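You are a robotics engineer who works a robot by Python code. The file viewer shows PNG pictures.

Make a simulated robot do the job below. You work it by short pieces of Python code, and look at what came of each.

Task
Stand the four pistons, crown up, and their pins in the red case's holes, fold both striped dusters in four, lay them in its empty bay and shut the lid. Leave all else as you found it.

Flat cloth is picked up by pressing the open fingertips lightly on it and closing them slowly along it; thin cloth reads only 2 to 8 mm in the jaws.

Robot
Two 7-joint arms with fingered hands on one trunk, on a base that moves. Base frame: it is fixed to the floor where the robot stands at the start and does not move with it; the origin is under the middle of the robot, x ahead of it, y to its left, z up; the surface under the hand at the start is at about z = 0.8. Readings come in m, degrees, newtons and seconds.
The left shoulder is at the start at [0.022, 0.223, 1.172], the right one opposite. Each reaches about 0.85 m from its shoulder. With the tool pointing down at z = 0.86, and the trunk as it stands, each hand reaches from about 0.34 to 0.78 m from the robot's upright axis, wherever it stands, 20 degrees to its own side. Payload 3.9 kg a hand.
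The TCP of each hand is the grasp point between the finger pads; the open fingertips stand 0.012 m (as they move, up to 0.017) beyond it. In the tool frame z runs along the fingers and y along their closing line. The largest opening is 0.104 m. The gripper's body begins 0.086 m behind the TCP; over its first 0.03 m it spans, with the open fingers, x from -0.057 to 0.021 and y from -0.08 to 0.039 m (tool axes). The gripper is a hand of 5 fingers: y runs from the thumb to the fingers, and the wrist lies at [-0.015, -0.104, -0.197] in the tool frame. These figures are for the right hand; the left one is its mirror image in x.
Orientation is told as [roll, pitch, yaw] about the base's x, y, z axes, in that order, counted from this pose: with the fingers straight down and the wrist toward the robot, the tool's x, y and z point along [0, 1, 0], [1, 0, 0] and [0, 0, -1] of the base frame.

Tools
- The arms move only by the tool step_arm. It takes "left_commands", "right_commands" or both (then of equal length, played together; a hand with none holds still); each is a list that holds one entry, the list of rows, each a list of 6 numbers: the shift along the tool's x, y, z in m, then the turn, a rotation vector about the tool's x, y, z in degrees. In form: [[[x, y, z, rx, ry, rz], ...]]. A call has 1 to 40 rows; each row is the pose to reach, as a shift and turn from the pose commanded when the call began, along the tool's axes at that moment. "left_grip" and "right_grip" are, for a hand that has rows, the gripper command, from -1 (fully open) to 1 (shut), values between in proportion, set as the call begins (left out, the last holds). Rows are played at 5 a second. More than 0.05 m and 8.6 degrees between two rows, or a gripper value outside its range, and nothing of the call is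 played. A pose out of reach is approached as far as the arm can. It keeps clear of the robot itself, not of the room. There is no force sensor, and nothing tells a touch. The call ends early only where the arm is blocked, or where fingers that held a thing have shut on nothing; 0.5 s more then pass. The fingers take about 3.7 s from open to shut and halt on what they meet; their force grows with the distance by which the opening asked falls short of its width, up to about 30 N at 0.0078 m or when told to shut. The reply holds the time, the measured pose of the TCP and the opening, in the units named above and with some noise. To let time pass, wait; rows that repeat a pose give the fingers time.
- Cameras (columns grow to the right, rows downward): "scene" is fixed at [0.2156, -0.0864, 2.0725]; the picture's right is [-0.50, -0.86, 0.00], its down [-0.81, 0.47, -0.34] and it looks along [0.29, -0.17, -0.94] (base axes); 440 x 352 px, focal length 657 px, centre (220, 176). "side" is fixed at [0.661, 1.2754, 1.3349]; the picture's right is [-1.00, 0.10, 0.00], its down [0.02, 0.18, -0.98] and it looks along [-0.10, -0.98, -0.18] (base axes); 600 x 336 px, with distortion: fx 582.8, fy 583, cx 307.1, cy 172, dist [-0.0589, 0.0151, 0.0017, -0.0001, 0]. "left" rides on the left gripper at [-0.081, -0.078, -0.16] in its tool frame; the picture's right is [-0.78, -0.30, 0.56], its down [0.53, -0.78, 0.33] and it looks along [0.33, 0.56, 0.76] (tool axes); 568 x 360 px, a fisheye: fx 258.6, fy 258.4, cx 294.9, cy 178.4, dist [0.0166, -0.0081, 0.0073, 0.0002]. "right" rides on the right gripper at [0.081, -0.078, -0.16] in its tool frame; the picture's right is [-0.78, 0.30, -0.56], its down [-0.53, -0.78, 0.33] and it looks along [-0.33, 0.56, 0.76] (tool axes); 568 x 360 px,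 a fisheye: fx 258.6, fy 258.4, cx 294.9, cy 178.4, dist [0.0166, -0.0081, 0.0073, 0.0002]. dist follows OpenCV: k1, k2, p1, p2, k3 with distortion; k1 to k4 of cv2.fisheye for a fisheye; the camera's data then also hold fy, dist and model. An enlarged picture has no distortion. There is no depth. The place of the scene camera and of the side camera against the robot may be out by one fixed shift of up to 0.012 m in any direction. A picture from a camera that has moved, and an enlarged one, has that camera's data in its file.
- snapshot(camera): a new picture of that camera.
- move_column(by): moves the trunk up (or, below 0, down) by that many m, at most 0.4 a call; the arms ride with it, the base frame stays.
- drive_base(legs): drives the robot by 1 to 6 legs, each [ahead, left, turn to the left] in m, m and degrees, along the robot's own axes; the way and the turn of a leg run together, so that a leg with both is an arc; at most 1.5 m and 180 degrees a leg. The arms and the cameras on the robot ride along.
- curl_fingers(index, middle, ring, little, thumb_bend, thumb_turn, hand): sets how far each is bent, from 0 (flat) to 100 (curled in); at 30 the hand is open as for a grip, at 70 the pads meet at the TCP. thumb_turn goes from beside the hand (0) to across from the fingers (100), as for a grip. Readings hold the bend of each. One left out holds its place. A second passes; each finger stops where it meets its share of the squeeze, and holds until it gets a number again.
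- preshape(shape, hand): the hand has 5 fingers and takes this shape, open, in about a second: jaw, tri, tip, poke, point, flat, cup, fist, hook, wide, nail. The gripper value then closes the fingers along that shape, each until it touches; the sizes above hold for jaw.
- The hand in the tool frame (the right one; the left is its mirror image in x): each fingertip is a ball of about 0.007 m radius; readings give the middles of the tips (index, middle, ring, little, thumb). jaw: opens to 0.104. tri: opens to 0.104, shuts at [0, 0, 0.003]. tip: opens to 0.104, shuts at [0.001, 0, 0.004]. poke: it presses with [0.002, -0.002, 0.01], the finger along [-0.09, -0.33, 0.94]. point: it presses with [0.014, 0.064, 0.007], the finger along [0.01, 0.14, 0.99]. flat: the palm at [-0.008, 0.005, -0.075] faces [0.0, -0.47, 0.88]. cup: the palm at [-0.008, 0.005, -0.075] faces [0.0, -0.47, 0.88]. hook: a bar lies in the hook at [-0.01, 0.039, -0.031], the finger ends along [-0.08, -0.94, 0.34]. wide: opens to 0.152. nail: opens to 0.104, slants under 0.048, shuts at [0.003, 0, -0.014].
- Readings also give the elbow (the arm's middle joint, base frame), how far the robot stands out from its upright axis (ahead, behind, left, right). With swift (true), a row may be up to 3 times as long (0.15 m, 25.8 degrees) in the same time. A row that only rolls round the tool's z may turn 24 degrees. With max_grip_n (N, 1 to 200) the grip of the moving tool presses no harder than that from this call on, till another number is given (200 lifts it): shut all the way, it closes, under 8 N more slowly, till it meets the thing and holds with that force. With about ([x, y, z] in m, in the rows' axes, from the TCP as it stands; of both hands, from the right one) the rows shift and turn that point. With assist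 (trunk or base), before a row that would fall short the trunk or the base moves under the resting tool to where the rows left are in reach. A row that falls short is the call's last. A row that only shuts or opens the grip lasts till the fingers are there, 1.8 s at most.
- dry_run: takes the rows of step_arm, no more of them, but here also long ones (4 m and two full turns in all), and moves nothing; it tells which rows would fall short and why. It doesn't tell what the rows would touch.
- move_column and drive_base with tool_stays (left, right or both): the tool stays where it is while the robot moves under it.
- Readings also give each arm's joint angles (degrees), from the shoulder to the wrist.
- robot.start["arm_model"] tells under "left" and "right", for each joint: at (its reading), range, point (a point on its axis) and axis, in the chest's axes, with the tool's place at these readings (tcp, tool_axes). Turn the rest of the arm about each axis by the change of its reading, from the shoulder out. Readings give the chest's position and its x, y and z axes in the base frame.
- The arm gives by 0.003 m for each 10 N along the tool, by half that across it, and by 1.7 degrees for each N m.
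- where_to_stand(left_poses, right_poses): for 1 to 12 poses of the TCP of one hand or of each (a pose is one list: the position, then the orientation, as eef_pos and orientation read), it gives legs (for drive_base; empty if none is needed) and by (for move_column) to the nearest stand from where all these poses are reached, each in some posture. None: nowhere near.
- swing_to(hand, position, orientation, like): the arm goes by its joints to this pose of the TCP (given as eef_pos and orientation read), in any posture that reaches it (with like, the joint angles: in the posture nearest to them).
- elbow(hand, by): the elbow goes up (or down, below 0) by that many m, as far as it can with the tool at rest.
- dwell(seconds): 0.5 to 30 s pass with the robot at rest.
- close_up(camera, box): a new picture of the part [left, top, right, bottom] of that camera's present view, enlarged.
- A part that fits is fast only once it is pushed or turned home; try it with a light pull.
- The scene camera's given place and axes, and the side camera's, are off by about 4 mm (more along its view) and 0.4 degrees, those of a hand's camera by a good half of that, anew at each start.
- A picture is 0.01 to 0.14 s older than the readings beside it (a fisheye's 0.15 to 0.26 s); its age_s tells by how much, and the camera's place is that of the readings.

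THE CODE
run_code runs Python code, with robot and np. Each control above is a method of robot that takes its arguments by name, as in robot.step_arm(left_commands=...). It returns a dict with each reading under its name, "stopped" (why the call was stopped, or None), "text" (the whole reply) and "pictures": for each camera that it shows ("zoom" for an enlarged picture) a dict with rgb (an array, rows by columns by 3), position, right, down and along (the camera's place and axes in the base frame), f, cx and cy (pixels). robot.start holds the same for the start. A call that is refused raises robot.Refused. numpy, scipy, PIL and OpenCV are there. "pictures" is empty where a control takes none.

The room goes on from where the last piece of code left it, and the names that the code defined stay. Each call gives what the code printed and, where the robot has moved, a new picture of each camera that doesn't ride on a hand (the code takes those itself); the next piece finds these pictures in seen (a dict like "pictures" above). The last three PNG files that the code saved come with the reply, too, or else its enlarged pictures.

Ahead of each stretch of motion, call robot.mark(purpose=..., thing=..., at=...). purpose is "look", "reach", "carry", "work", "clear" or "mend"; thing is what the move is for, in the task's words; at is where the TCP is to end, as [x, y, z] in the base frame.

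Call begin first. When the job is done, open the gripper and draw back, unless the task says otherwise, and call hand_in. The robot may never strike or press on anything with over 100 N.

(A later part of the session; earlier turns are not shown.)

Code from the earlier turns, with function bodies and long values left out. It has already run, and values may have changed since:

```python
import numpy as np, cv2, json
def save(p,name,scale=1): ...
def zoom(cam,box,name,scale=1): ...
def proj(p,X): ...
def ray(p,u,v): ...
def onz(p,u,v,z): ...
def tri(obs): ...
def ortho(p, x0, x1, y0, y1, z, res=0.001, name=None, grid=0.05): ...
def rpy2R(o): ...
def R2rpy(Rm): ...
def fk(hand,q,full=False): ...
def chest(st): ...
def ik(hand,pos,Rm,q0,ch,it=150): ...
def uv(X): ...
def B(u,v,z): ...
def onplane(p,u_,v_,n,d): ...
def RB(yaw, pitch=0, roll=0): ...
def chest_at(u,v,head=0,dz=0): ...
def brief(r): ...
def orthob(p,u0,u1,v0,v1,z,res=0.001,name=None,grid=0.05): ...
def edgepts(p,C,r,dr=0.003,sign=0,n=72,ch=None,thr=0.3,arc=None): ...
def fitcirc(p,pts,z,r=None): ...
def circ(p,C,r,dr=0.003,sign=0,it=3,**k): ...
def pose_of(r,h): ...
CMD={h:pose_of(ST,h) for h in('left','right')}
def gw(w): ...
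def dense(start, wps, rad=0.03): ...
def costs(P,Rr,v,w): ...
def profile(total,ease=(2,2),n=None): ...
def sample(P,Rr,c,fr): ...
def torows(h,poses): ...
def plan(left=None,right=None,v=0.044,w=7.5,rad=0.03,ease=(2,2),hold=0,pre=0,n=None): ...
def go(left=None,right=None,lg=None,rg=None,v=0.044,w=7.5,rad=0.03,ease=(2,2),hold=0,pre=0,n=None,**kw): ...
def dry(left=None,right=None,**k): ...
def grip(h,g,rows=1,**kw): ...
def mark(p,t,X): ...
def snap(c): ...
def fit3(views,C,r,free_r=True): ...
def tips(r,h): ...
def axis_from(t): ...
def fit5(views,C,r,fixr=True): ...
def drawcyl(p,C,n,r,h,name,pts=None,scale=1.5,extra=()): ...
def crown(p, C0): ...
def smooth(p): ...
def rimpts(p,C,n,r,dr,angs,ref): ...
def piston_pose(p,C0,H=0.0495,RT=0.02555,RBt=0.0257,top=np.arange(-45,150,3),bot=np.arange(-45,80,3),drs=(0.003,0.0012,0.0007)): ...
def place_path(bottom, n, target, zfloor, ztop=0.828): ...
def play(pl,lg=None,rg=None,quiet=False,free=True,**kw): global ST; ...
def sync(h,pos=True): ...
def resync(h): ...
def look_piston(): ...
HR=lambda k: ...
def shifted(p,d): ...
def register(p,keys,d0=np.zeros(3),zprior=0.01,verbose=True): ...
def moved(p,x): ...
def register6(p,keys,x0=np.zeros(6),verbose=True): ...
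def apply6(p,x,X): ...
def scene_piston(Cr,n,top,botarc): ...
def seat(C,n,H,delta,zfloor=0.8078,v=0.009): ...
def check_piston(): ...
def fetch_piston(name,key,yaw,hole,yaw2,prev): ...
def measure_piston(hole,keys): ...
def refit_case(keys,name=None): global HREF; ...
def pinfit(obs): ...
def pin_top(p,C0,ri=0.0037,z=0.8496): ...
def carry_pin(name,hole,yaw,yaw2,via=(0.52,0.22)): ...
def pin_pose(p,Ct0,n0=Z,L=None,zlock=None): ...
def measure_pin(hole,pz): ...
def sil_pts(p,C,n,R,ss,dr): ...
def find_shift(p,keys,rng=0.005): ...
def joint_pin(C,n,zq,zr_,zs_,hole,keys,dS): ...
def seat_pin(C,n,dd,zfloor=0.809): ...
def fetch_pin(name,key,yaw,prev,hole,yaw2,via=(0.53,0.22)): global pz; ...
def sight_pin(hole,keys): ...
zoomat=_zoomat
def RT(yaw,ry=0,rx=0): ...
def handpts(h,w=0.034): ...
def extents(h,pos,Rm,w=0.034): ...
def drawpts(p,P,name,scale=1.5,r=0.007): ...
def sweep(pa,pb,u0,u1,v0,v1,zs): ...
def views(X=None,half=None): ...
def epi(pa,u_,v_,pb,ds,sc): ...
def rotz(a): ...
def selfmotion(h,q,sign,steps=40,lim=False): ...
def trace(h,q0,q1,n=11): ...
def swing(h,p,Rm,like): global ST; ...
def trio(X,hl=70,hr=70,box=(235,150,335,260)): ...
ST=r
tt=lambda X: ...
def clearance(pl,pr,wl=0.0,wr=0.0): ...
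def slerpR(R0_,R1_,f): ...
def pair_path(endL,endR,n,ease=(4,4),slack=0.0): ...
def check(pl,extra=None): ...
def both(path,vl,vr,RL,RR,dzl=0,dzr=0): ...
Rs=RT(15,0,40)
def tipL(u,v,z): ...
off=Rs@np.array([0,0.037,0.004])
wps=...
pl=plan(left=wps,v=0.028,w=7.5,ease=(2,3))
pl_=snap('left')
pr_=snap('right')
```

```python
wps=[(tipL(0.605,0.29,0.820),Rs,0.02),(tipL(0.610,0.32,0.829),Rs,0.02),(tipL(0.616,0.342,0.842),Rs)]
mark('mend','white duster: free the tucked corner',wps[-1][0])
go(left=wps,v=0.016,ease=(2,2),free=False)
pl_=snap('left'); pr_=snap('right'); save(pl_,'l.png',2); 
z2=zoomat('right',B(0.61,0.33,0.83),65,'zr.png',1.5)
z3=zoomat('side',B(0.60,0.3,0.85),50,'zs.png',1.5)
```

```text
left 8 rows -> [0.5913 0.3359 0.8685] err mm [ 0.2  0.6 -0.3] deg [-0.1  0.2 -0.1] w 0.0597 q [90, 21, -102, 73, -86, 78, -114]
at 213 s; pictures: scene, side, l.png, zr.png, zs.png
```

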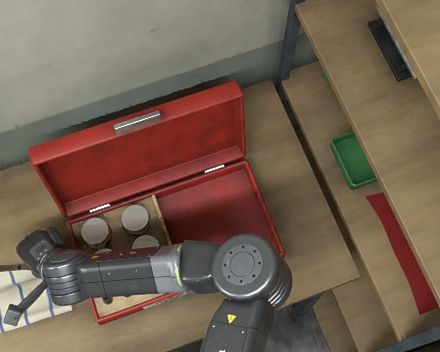

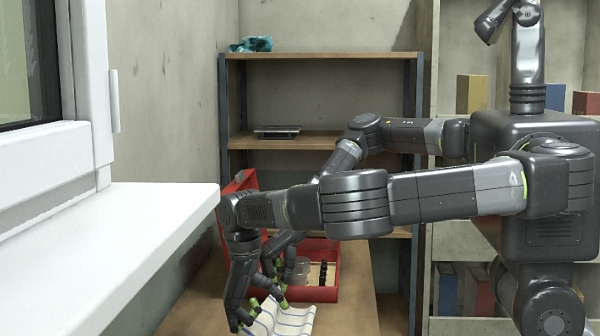

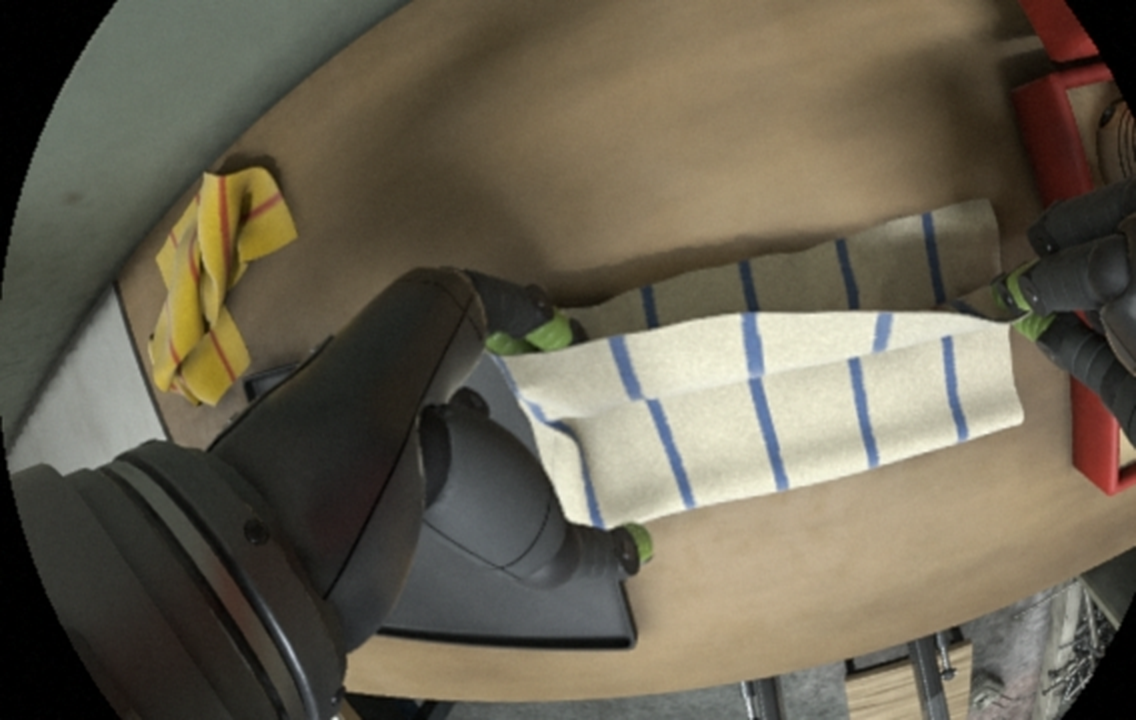

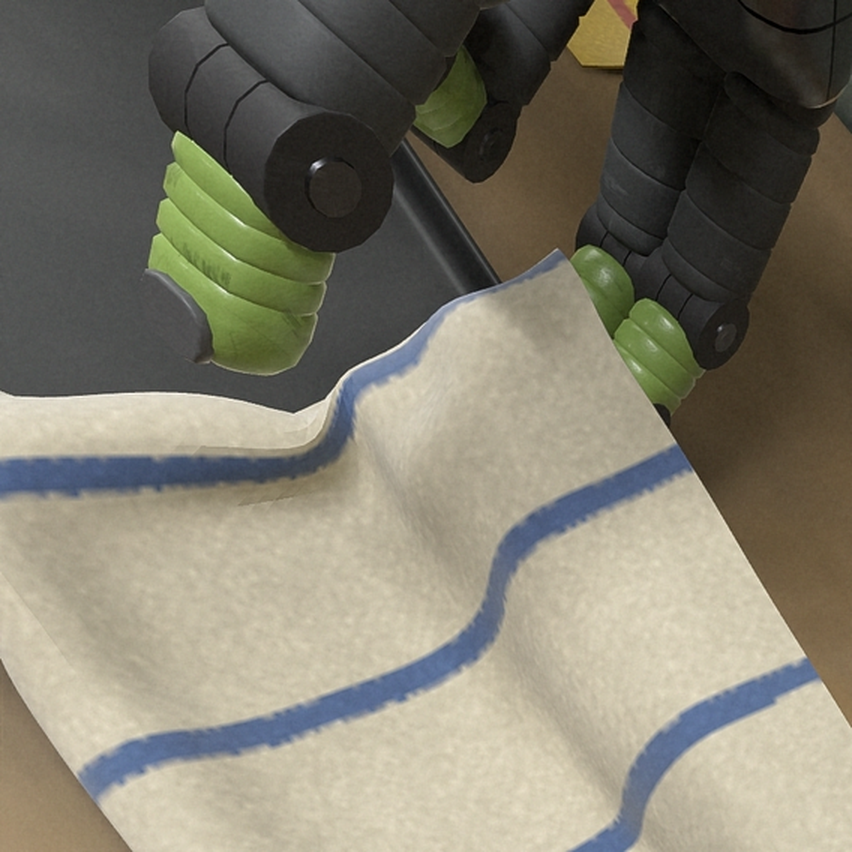

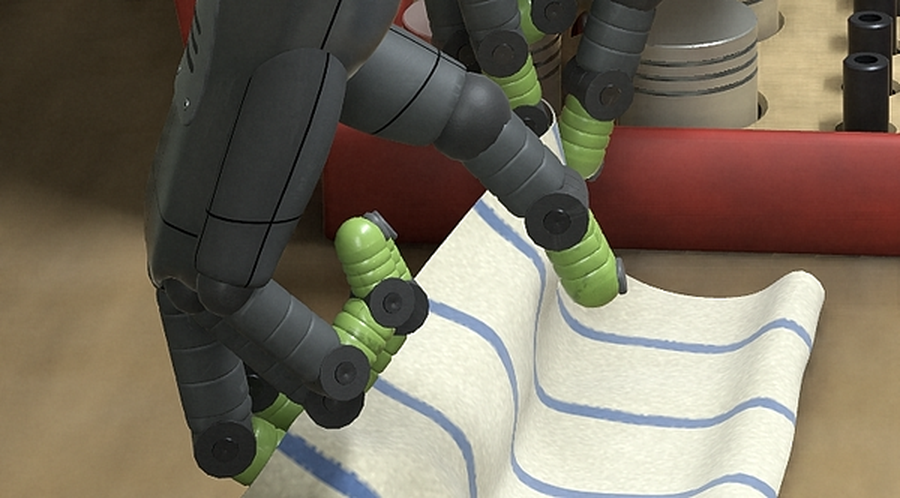

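```python
z1=zoomat('left',B(0.61,0.35,0.84),45,'zl.png',1.5)
print(z1['rgb'].shape,z2['rgb'].shape)
p,R=pose_of(ST,'left'); T=np.array(ST['left_fingertips']); 
for t in T: print(uv(p+R@t).round(4), np.round(np.array(proj(z2,p+R@t))*1.5), np.round(np.array(proj(z1,p+R@t))*1.5))
```

```text
(568, 568, 3) (568, 568, 3)
[0.6187 0.3334 0.8417] [567. 461.] [563. 292.]
[0.6137 0.3517 0.8416] [487. 397.] [404. 402.]
[0.6143 0.3686 0.916 ] [ 428. -104.] [-158.  817.]
[0.6135 0.3792 0.9213] [ 371. -210.] [-330.  906.]
[0.5622 0.3277 0.8909] [260. 309.] [ 766. 1152.]
at 213 s; pictures: zl.png
```

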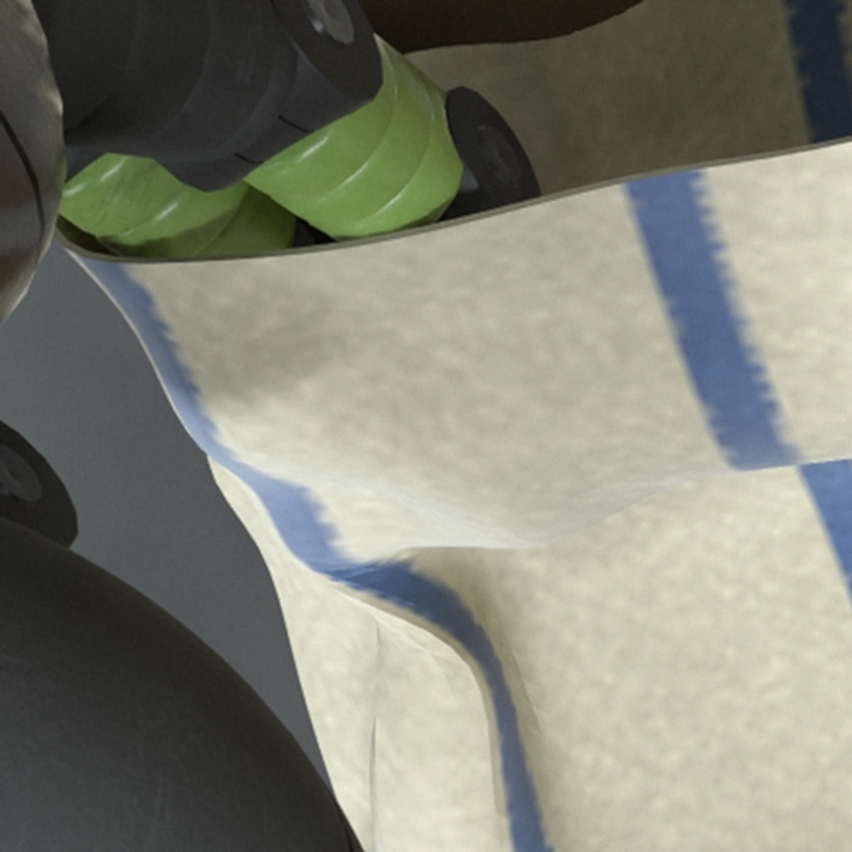

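```python
z2s=shifted(z2,B(0.003,0.002,0))
for a,b in [((556,256),(88,255)),((680,452),(662,178))]:
    X,r=tri([(z2s,a[0]/1.5,a[1]/1.5),(z1,b[0]/1.5,b[1]/1.5)]); print(uv(X).round(4),np.round(r,4))
print(uv(pose_of(ST,'right')[0]))
```

```text
[0.6384 0.3645 0.8619] [0.0003 0.0003]
[0.6287 0.3151 0.8634] [0.0005 0.0005]
[0.59020825 0.15582785 0.8583    ]
at 213 s; pictures: none, as the robot has not moved
```

```python
p0=CMD['left'][0]
tgt=p0+B(0.006,0.031,0.002)-B(0,0,0)+Rs@np.array([0,0.006,0])
mark('mend','white duster: take the freed corner',tgt)
go(left=[(tgt,Rs)],v=0.012,ease=(2,2),lg=gw(0.03),free=False)
z1=zoomat('left',B(0.61,0.375,0.85),50,'zl.png',1.5)
z2=zoomat('right',B(0.61,0.37,0.85),50,'zr.png',1.5)
z3=zoomat('side',B(0.61,0.36,0.87),45,'zs.png',1.5)
p,R=pose_of(ST,'left'); T=np.array(ST['left_fingertips']); 
for t in T[[0,1,4]]: print(uv(p+R@t).round(4), np.round(np.array(proj(z2,p+R@t))*1.5), np.round(np.array(proj(z1,p+R@t))*1.5))
```

```text
left 5 rows -> [0.6014 0.3676 0.8671] err mm [-0.1  0.1  0.1] deg [-0.1  0.2 -0.1] w 0.0294 q [90, 24, -102, 72, -86, 78, -118]
[0.6179 0.3624 0.8498] [587. 502.] [522. 305.]
[0.6128 0.3806 0.8502] [489. 421.] [374. 406.]
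[0.582  0.3621 0.88  ] [344. 345.] [605. 793.]
at 214 s; pictures: scene, side, zl.png, zr.png, zs.png
```

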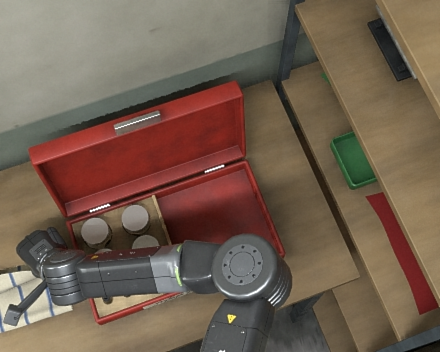

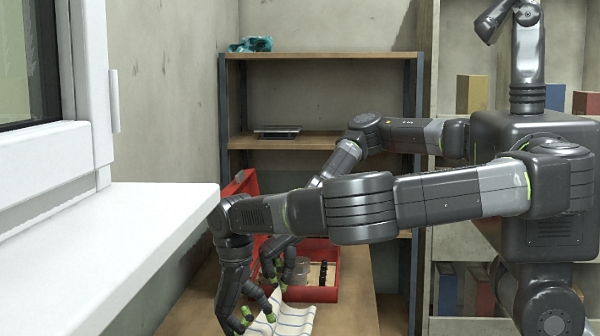

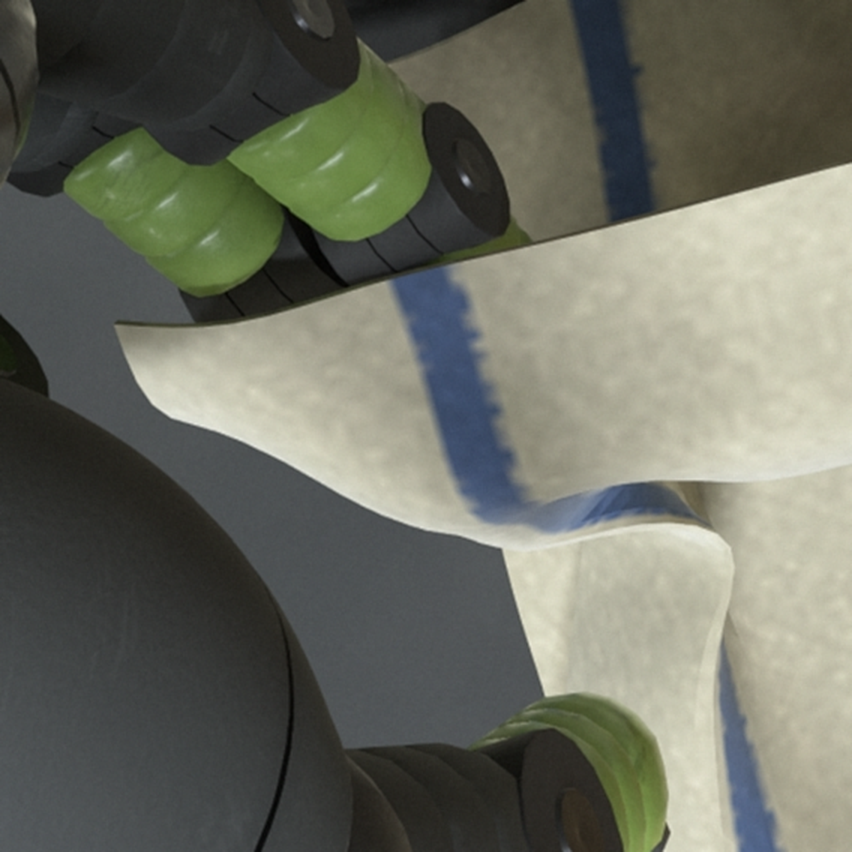

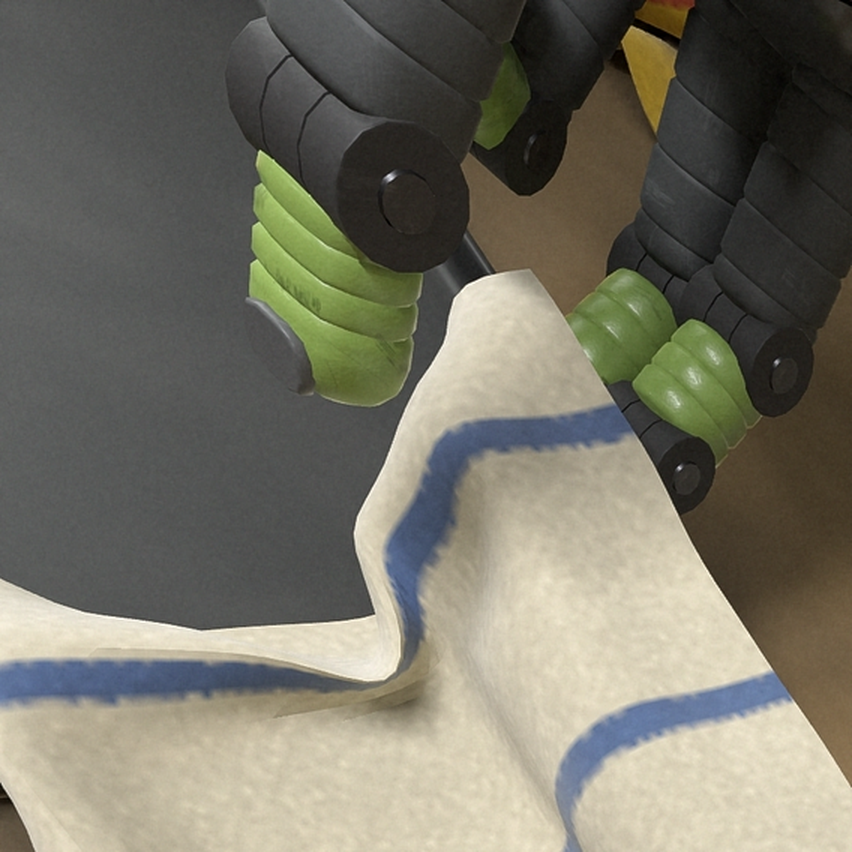

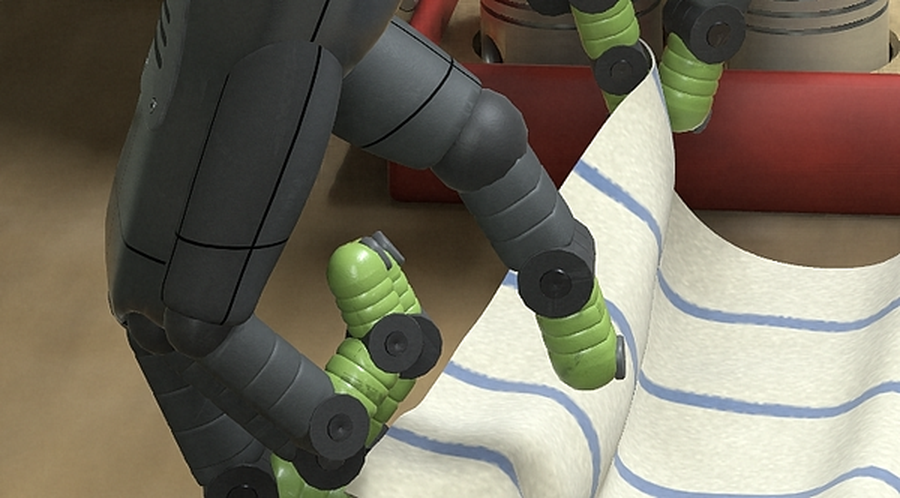

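```python
mark('mend','white duster: take the freed corner',CMD['left'][0])
grip('left',1,1,max_grip_n=15)
T=np.array(ST['left_fingertips']); print(T[[0,1,4]], np.linalg.norm(T[0]-T[4]), np.linalg.norm(T[1]-T[4]))
RR=CMD['right'][1]; RL=CMD['left'][1]
arc=[(0.555,0.895),(0.505,0.912),(0.478,0.908)]
L=[(B(u+0.018,0.363,z+0.004),RL,0.02) for u,z in arc]; Rr=[(B(u,0.156,z),RR,0.02) for u,z in arc]
pl=plan(left=L,right=Rr,v=0.03,ease=(2,2)); check(pl); print(len(pl['left']))
z1=zoomat('left',CMD['left'][0],50,'zl.png',1.5)
```

```text
left 1 rows -> [0.6015 0.3678 0.8668] err mm [-0.   0.2 -0.2] deg [-0.1  0.2 -0.1] w 0.0 q [90, 24, -102, 72, -86, 78, -118]
[[-0.0097  0.001   0.0041]
 [ 0.0078  0.0033  0.0054]
 [ 0.     -0.0078  0.0043]] 0.013098473193468008 0.013611024943037904
min clearance 0.137
every row is in reach
7
at 217 s; pictures: scene, side, zl.png
```

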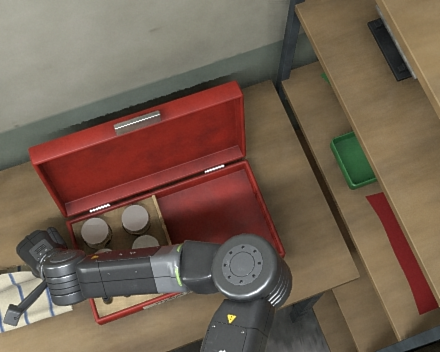

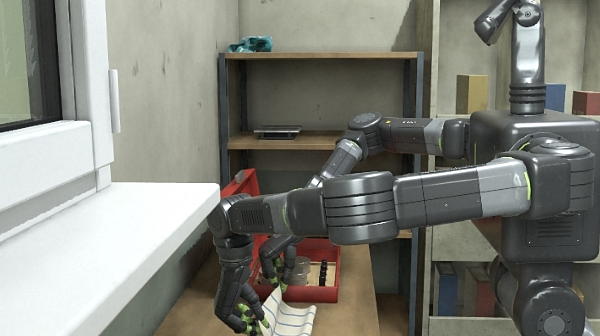

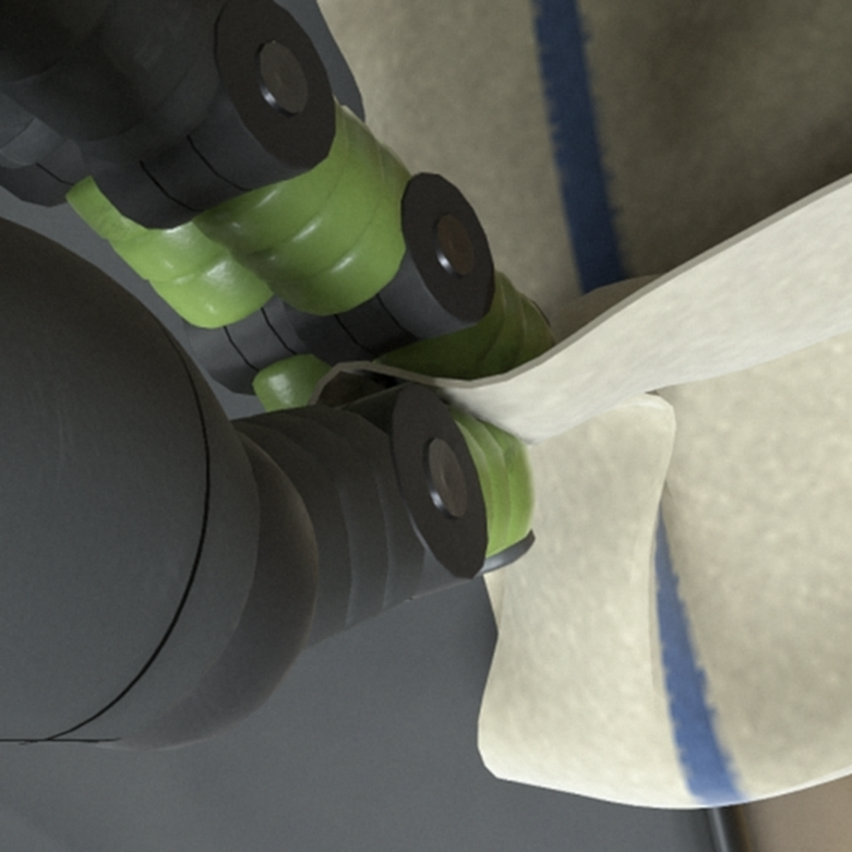

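```python
arc=[(0.565,0.903),(0.515,0.930),(0.476,0.908)]
L=[(B(u+0.018,0.363,z+0.005),RL,0.02) for u,z in arc]; Rr=[(B(u,0.156,z),RR,0.02) for u,z in arc]
mark('work','fold the white duster',L[-1][0])
go(left=L,right=Rr,v=0.024,ease=(2,3),free=False)
z3=zoomat('side',B(0.54,0.2,0.85),60,'zs.png',1.5)
pl_=snap('left'); pr_=snap('right'); save(pl_,'l.png',2); save(pr_,'r.png',2)
```

```text
left 9 rows -> [0.4942 0.3641 0.9128] err mm [ 0.2  1.1 -0.2] deg [-0.1  0.2 -0.1] w 0.0 q [96, 36, -102, 103, -86, 80, -99]
right 9 rows -> [0.4757 0.1561 0.9083] err mm [-0.3  0.1  0.3] deg [ 0.1  0.  -0.2] w 0.0 q [97, 49, -112, 135, 43, -60, 81]
at 219 s; pictures: scene, side, zs.png, l.png, r.png
```

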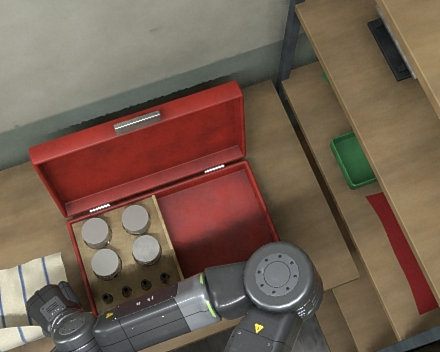

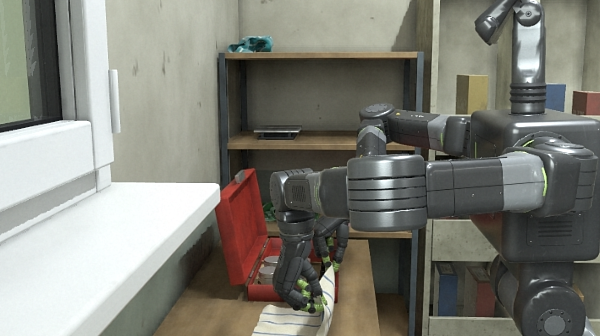

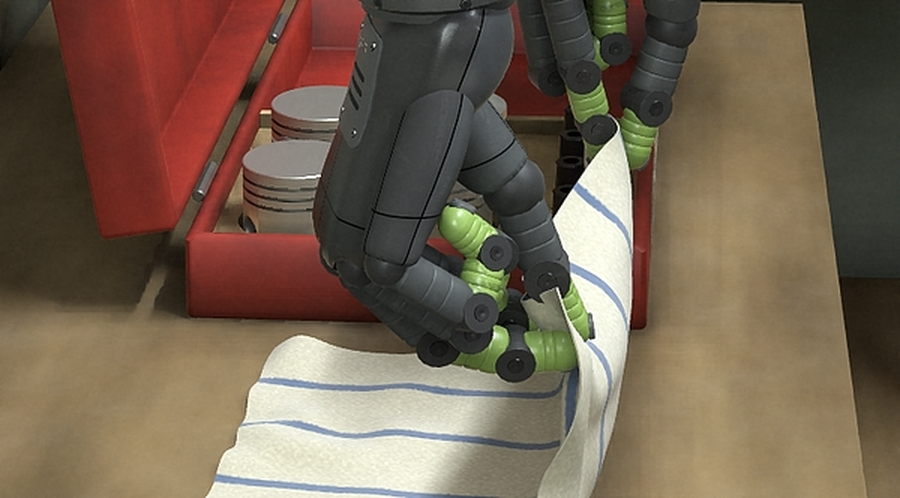

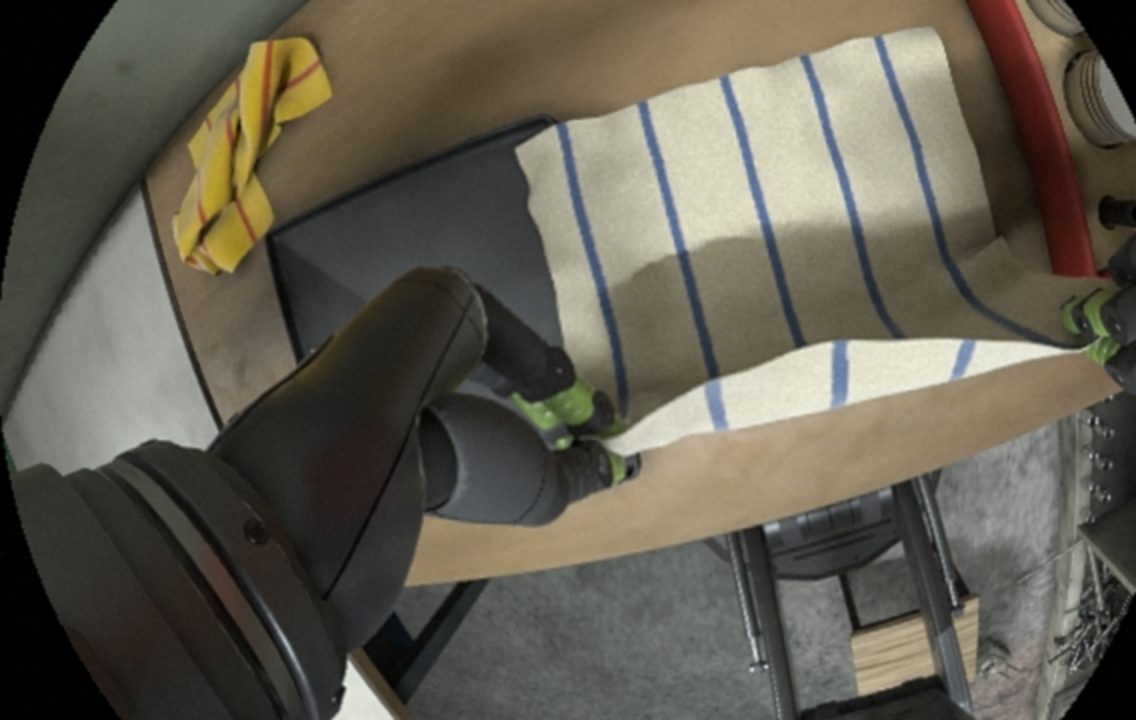

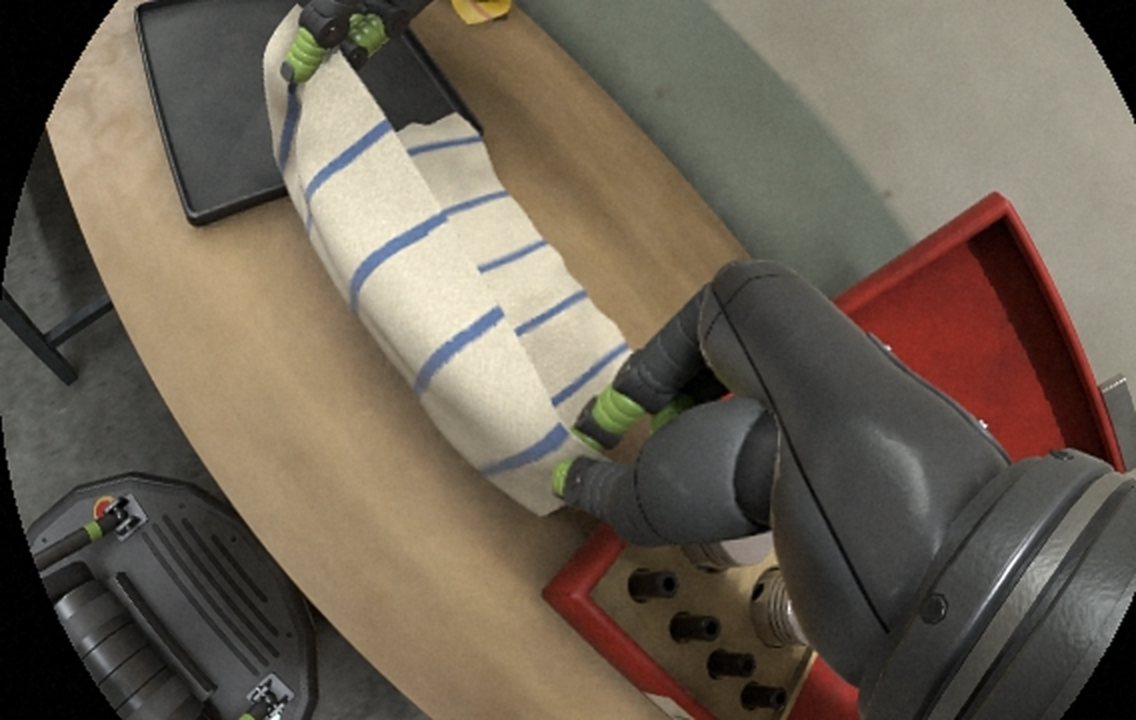

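```python
orthob(pl_,0.43,0.70,0.08,0.44,0.804,0.0005,'ol.png',0.05)
for nm,(x,y),z in [('C',(935,28),0.804),('D',(516,149),0.818),('s1',(561,123),0.816),('s3',(724,77),0.804),('s5',(880,37),0.804)]:
    print(nm,uv(onz(pl_,x/2,y/2,z)).round(4))
pr2=shifted(pr_,B(0.003,0.002,0))
for nm,a,b in [('s2 far',(642,103),(506,193)),('s3 far',(724,77),(545,242)),('s4 far',(805,56),(585,293)),('s3 top',(840,342),(500,312)),('s2 top',(713,382),(390,125)),('s4 top',(968,341),(563,428))]:
    X,r=tri([(pl_,a[0]/2,a[1]/2),(pr2,b[0]/2,b[1]/2)]); print(nm,uv(X).round(4),np.round(r,4))
```

```text
C [0.6226 0.1321 0.804 ]
D [0.6349 0.3795 0.818 ]
s1 [0.6378 0.3514 0.816 ]
s3 [0.6303 0.2614 0.804 ]
s5 [0.6254 0.1683 0.804 ]
s2 far [0.635  0.3067 0.8005] [0.0017 0.0017]
s3 far [0.6323 0.2591 0.8002] [0.002 0.002]
s4 far [0.6289 0.2119 0.8009] [0.0021 0.0021]
s3 top [0.5029 0.2427 0.8809] [0.0222 0.0222]
s2 top [0.5069 0.3148 0.9125] [0.0009 0.0009]
s4 top [0.4837 0.1868 0.8856] [0.0224 0.0224]
at 219 s; pictures: ol.png
```

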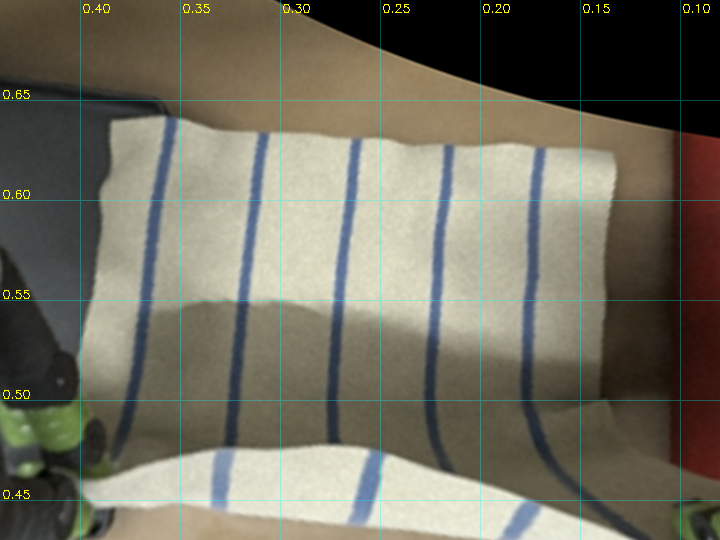

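```python
L=[(B(0.548,0.363,0.886),RL,0.03),(B(0.595,0.361,0.85),RL,0.02),(B(0.619,0.360,0.837),RL)]
Rr=[(B(0.53,0.155,0.882),RR,0.03),(B(0.58,0.153,0.840),RR,0.02),(B(0.602,0.152,0.822),RR)]
print(extents('right',*Rr[-1][:2],0.03),extents('left',*L[-1][:2],0.0))
mark('work','fold the white duster',L[-1][0])
go(left=L,right=Rr,v=0.02,ease=(2,3),free=False)
z3=zoomat('side',B(0.56,0.2,0.83),60,'zs.png',1.5)
pl_=snap('left'); pr_=snap('right'); save(pl_,'l.png',2); save(pr_,'r.png',2)
```

```text
(array([0.466, 0.036, 0.81 ]), array([0.656, 0.209, 1.067])) (array([0.606, 0.272, 0.822]), array([0.71 , 0.437, 1.105]))
left 11 rows -> [0.6185 0.3602 0.836 ] err mm [-0.5  0.2 -1. ] deg [-0.   0.2 -0.2] w 0.0 q [86, 20, -102, 63, -86, 76, -122]
right 11 rows -> [0.6024 0.1522 0.8222] err mm [0.4 0.2 0.2] deg [ 0.1  0.1 -0.1] w 0.0 q [89, 39, -115, 103, 45, -41, 70]
at 224 s; pictures: scene, side, zs.png, l.png, r.png
```

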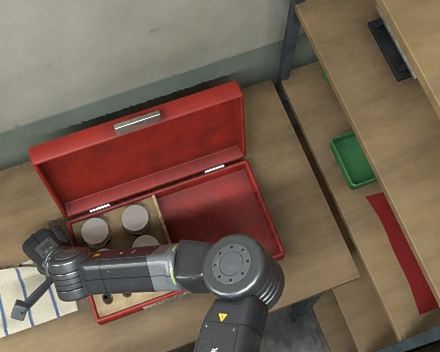

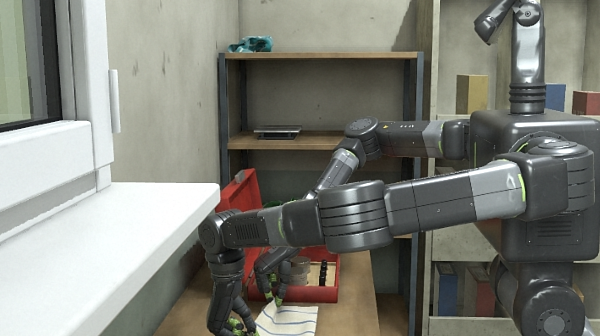

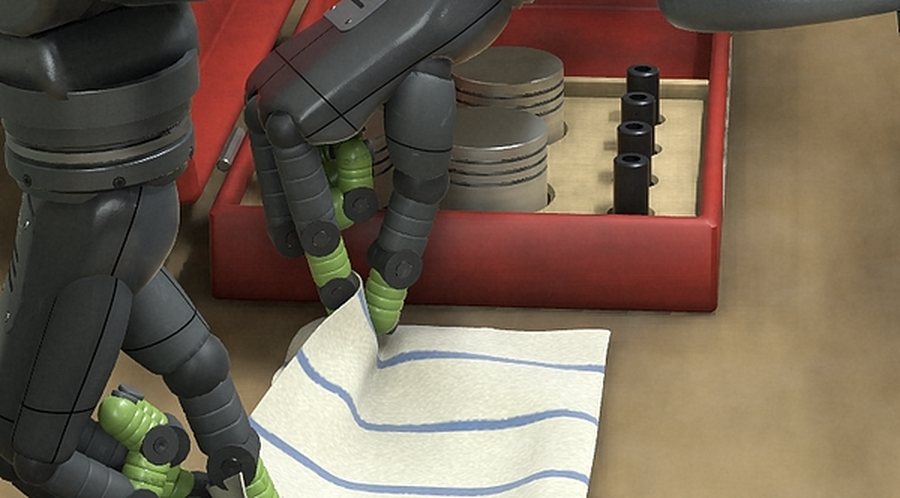

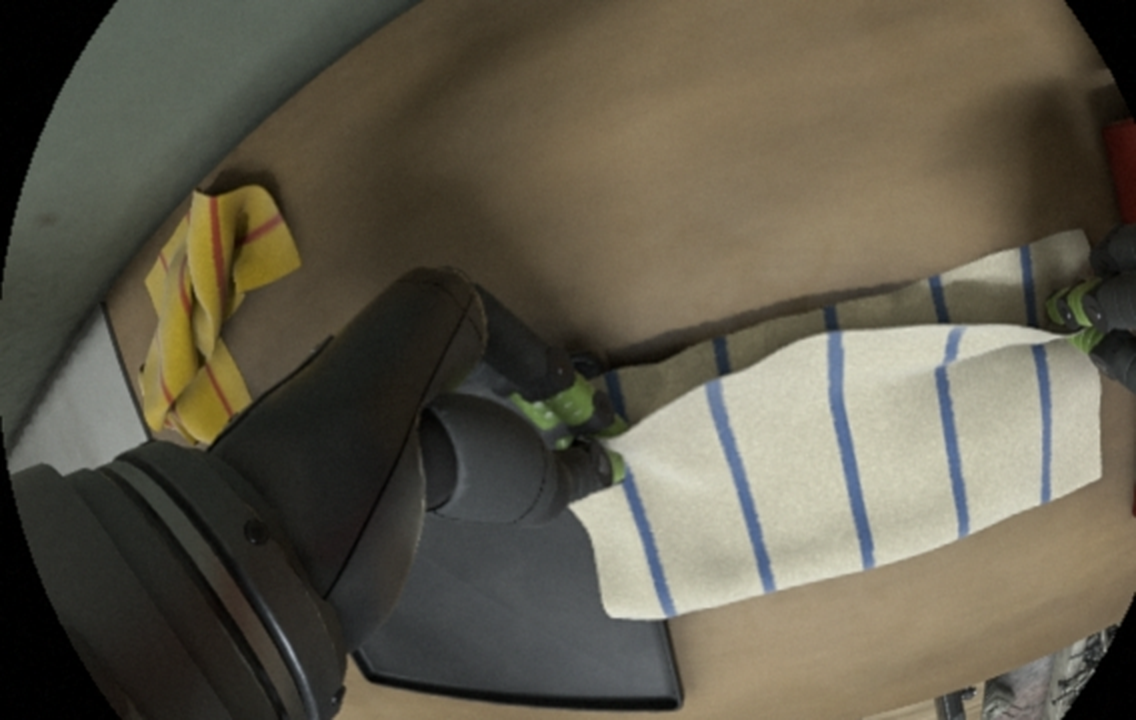

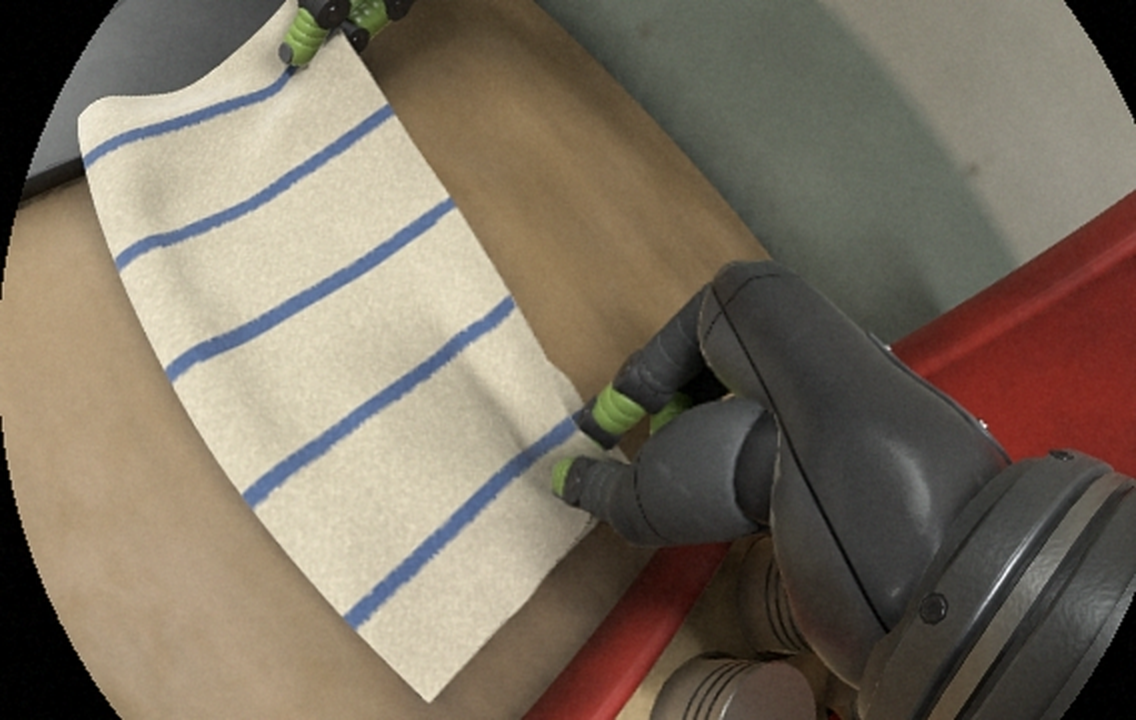

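```python
pL=CMD['left'][0]; pR=CMD['right'][0]
d=lambda u,v,z: B(u,v,z)-B(0,0,0)
Lp=[(pL+d(0.002*i,0,0.002*i),RL) for i in range(1,8)]
Rp=[(pR+d(0.002*i,0.0,0.0012*i),RR) for i in range(1,8)]
Lp+=[(pL+d(0.024,0.004,0.024),RL),(pL+d(0.036,0.012,0.044),RL),(pL+d(0.042,0.02,0.066),RL),(pL+d(0.044,0.024,0.078),RL)]
Rp+=[(pR+d(0.016,0.003,0.022),RR),(pR+d(0.012,0.010,0.044),RR),(pR+d(0.004,0.018,0.066),RR),(pR+d(0.0,0.022,0.078),RR)]
print(max(extents('right',*q,0.04)[1][0] for q in Rp))
mark('clear','white duster',Rp[-1][0])
play({'left':Lp,'right':Rp},lg=gw(0.04),rg=gw(0.04),free=False)
pl_=snap('left'); pr_=snap('right'); save(pl_,'l.png',2); save(pr_,'r.png',2)
orthob(shifted(pr_,B(0.003,0.002,0)),0.45,0.72,0.08,0.44,0.81,0.0005,'or.png',0.05)
```

```text
0.672
left 11 rows -> [0.6632 0.3846 0.9145] err mm [ 0.2  0.6 -0.5] deg [-0.1  0.1 -0.1] w 0.0398 q [92, 17, -99, 51, -82, 85, -132]
right 11 rows -> [0.6021 0.1742 0.9007] err mm [0.1 0.2 0.7] deg [ 0.1  0.  -0.1] w 0.039 q [99, 38, -113, 108, 56, -47, 67]
at 227 s; pictures: scene, side, l.png, r.png, or.png
```

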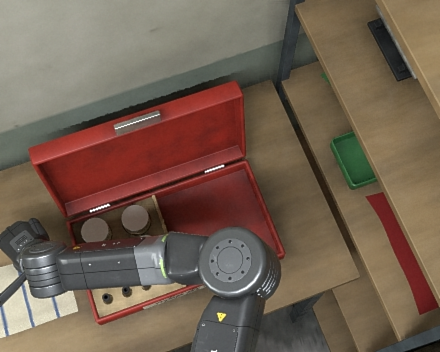

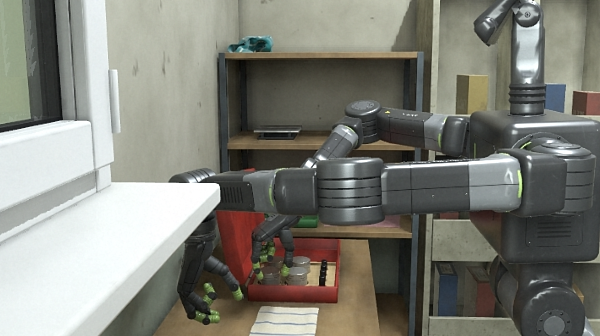

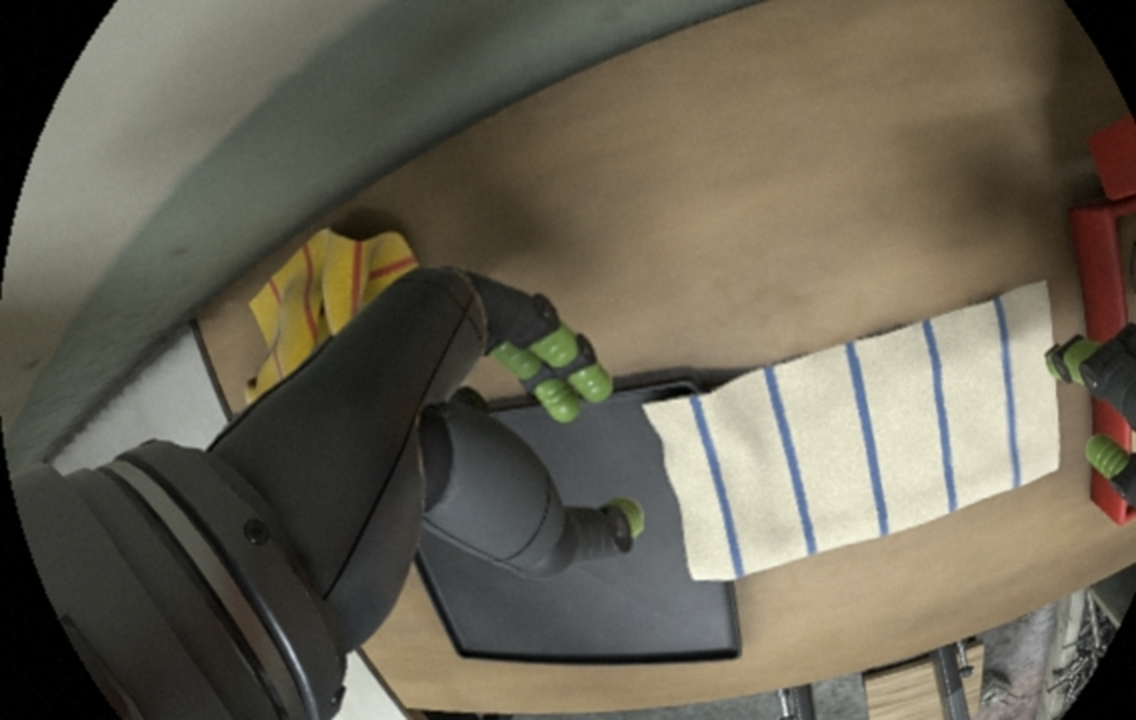

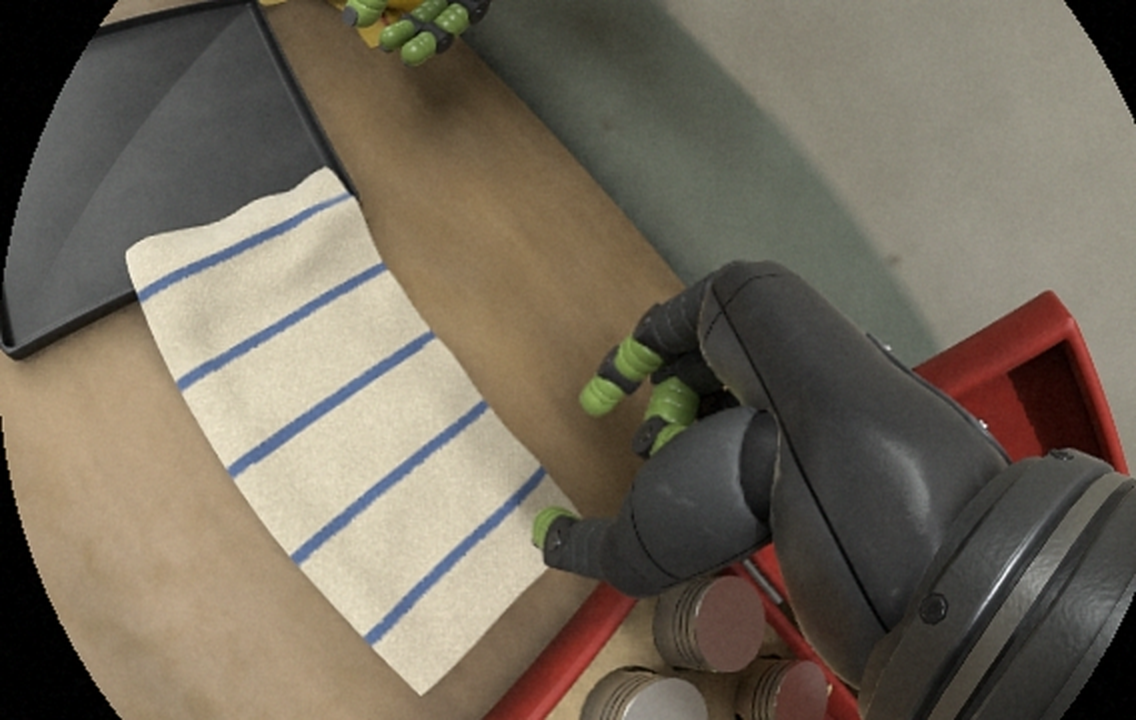

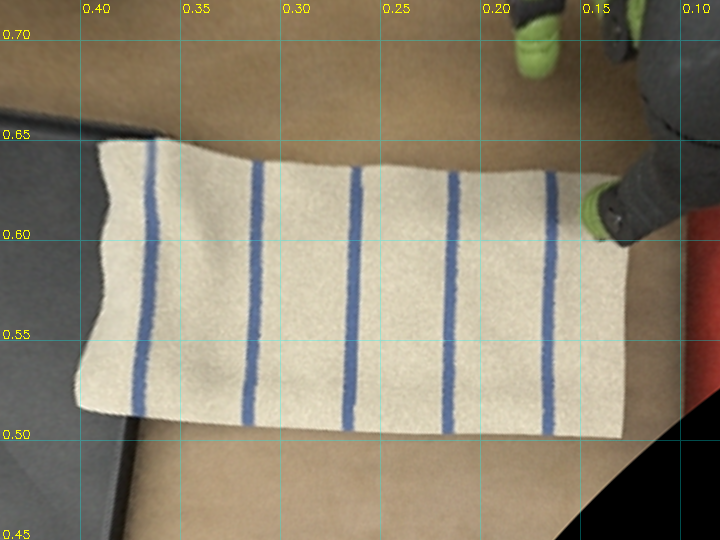

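```python
zy=zoomat('left',B(0.75,0.55,0.81),60,'zl.png',1.5)
zb=zoomat('scene',B(0.56,-0.17,0.81),75,'zb.png',1.5)
```

```text
at 227 s; pictures: zl.png, zb.png
```

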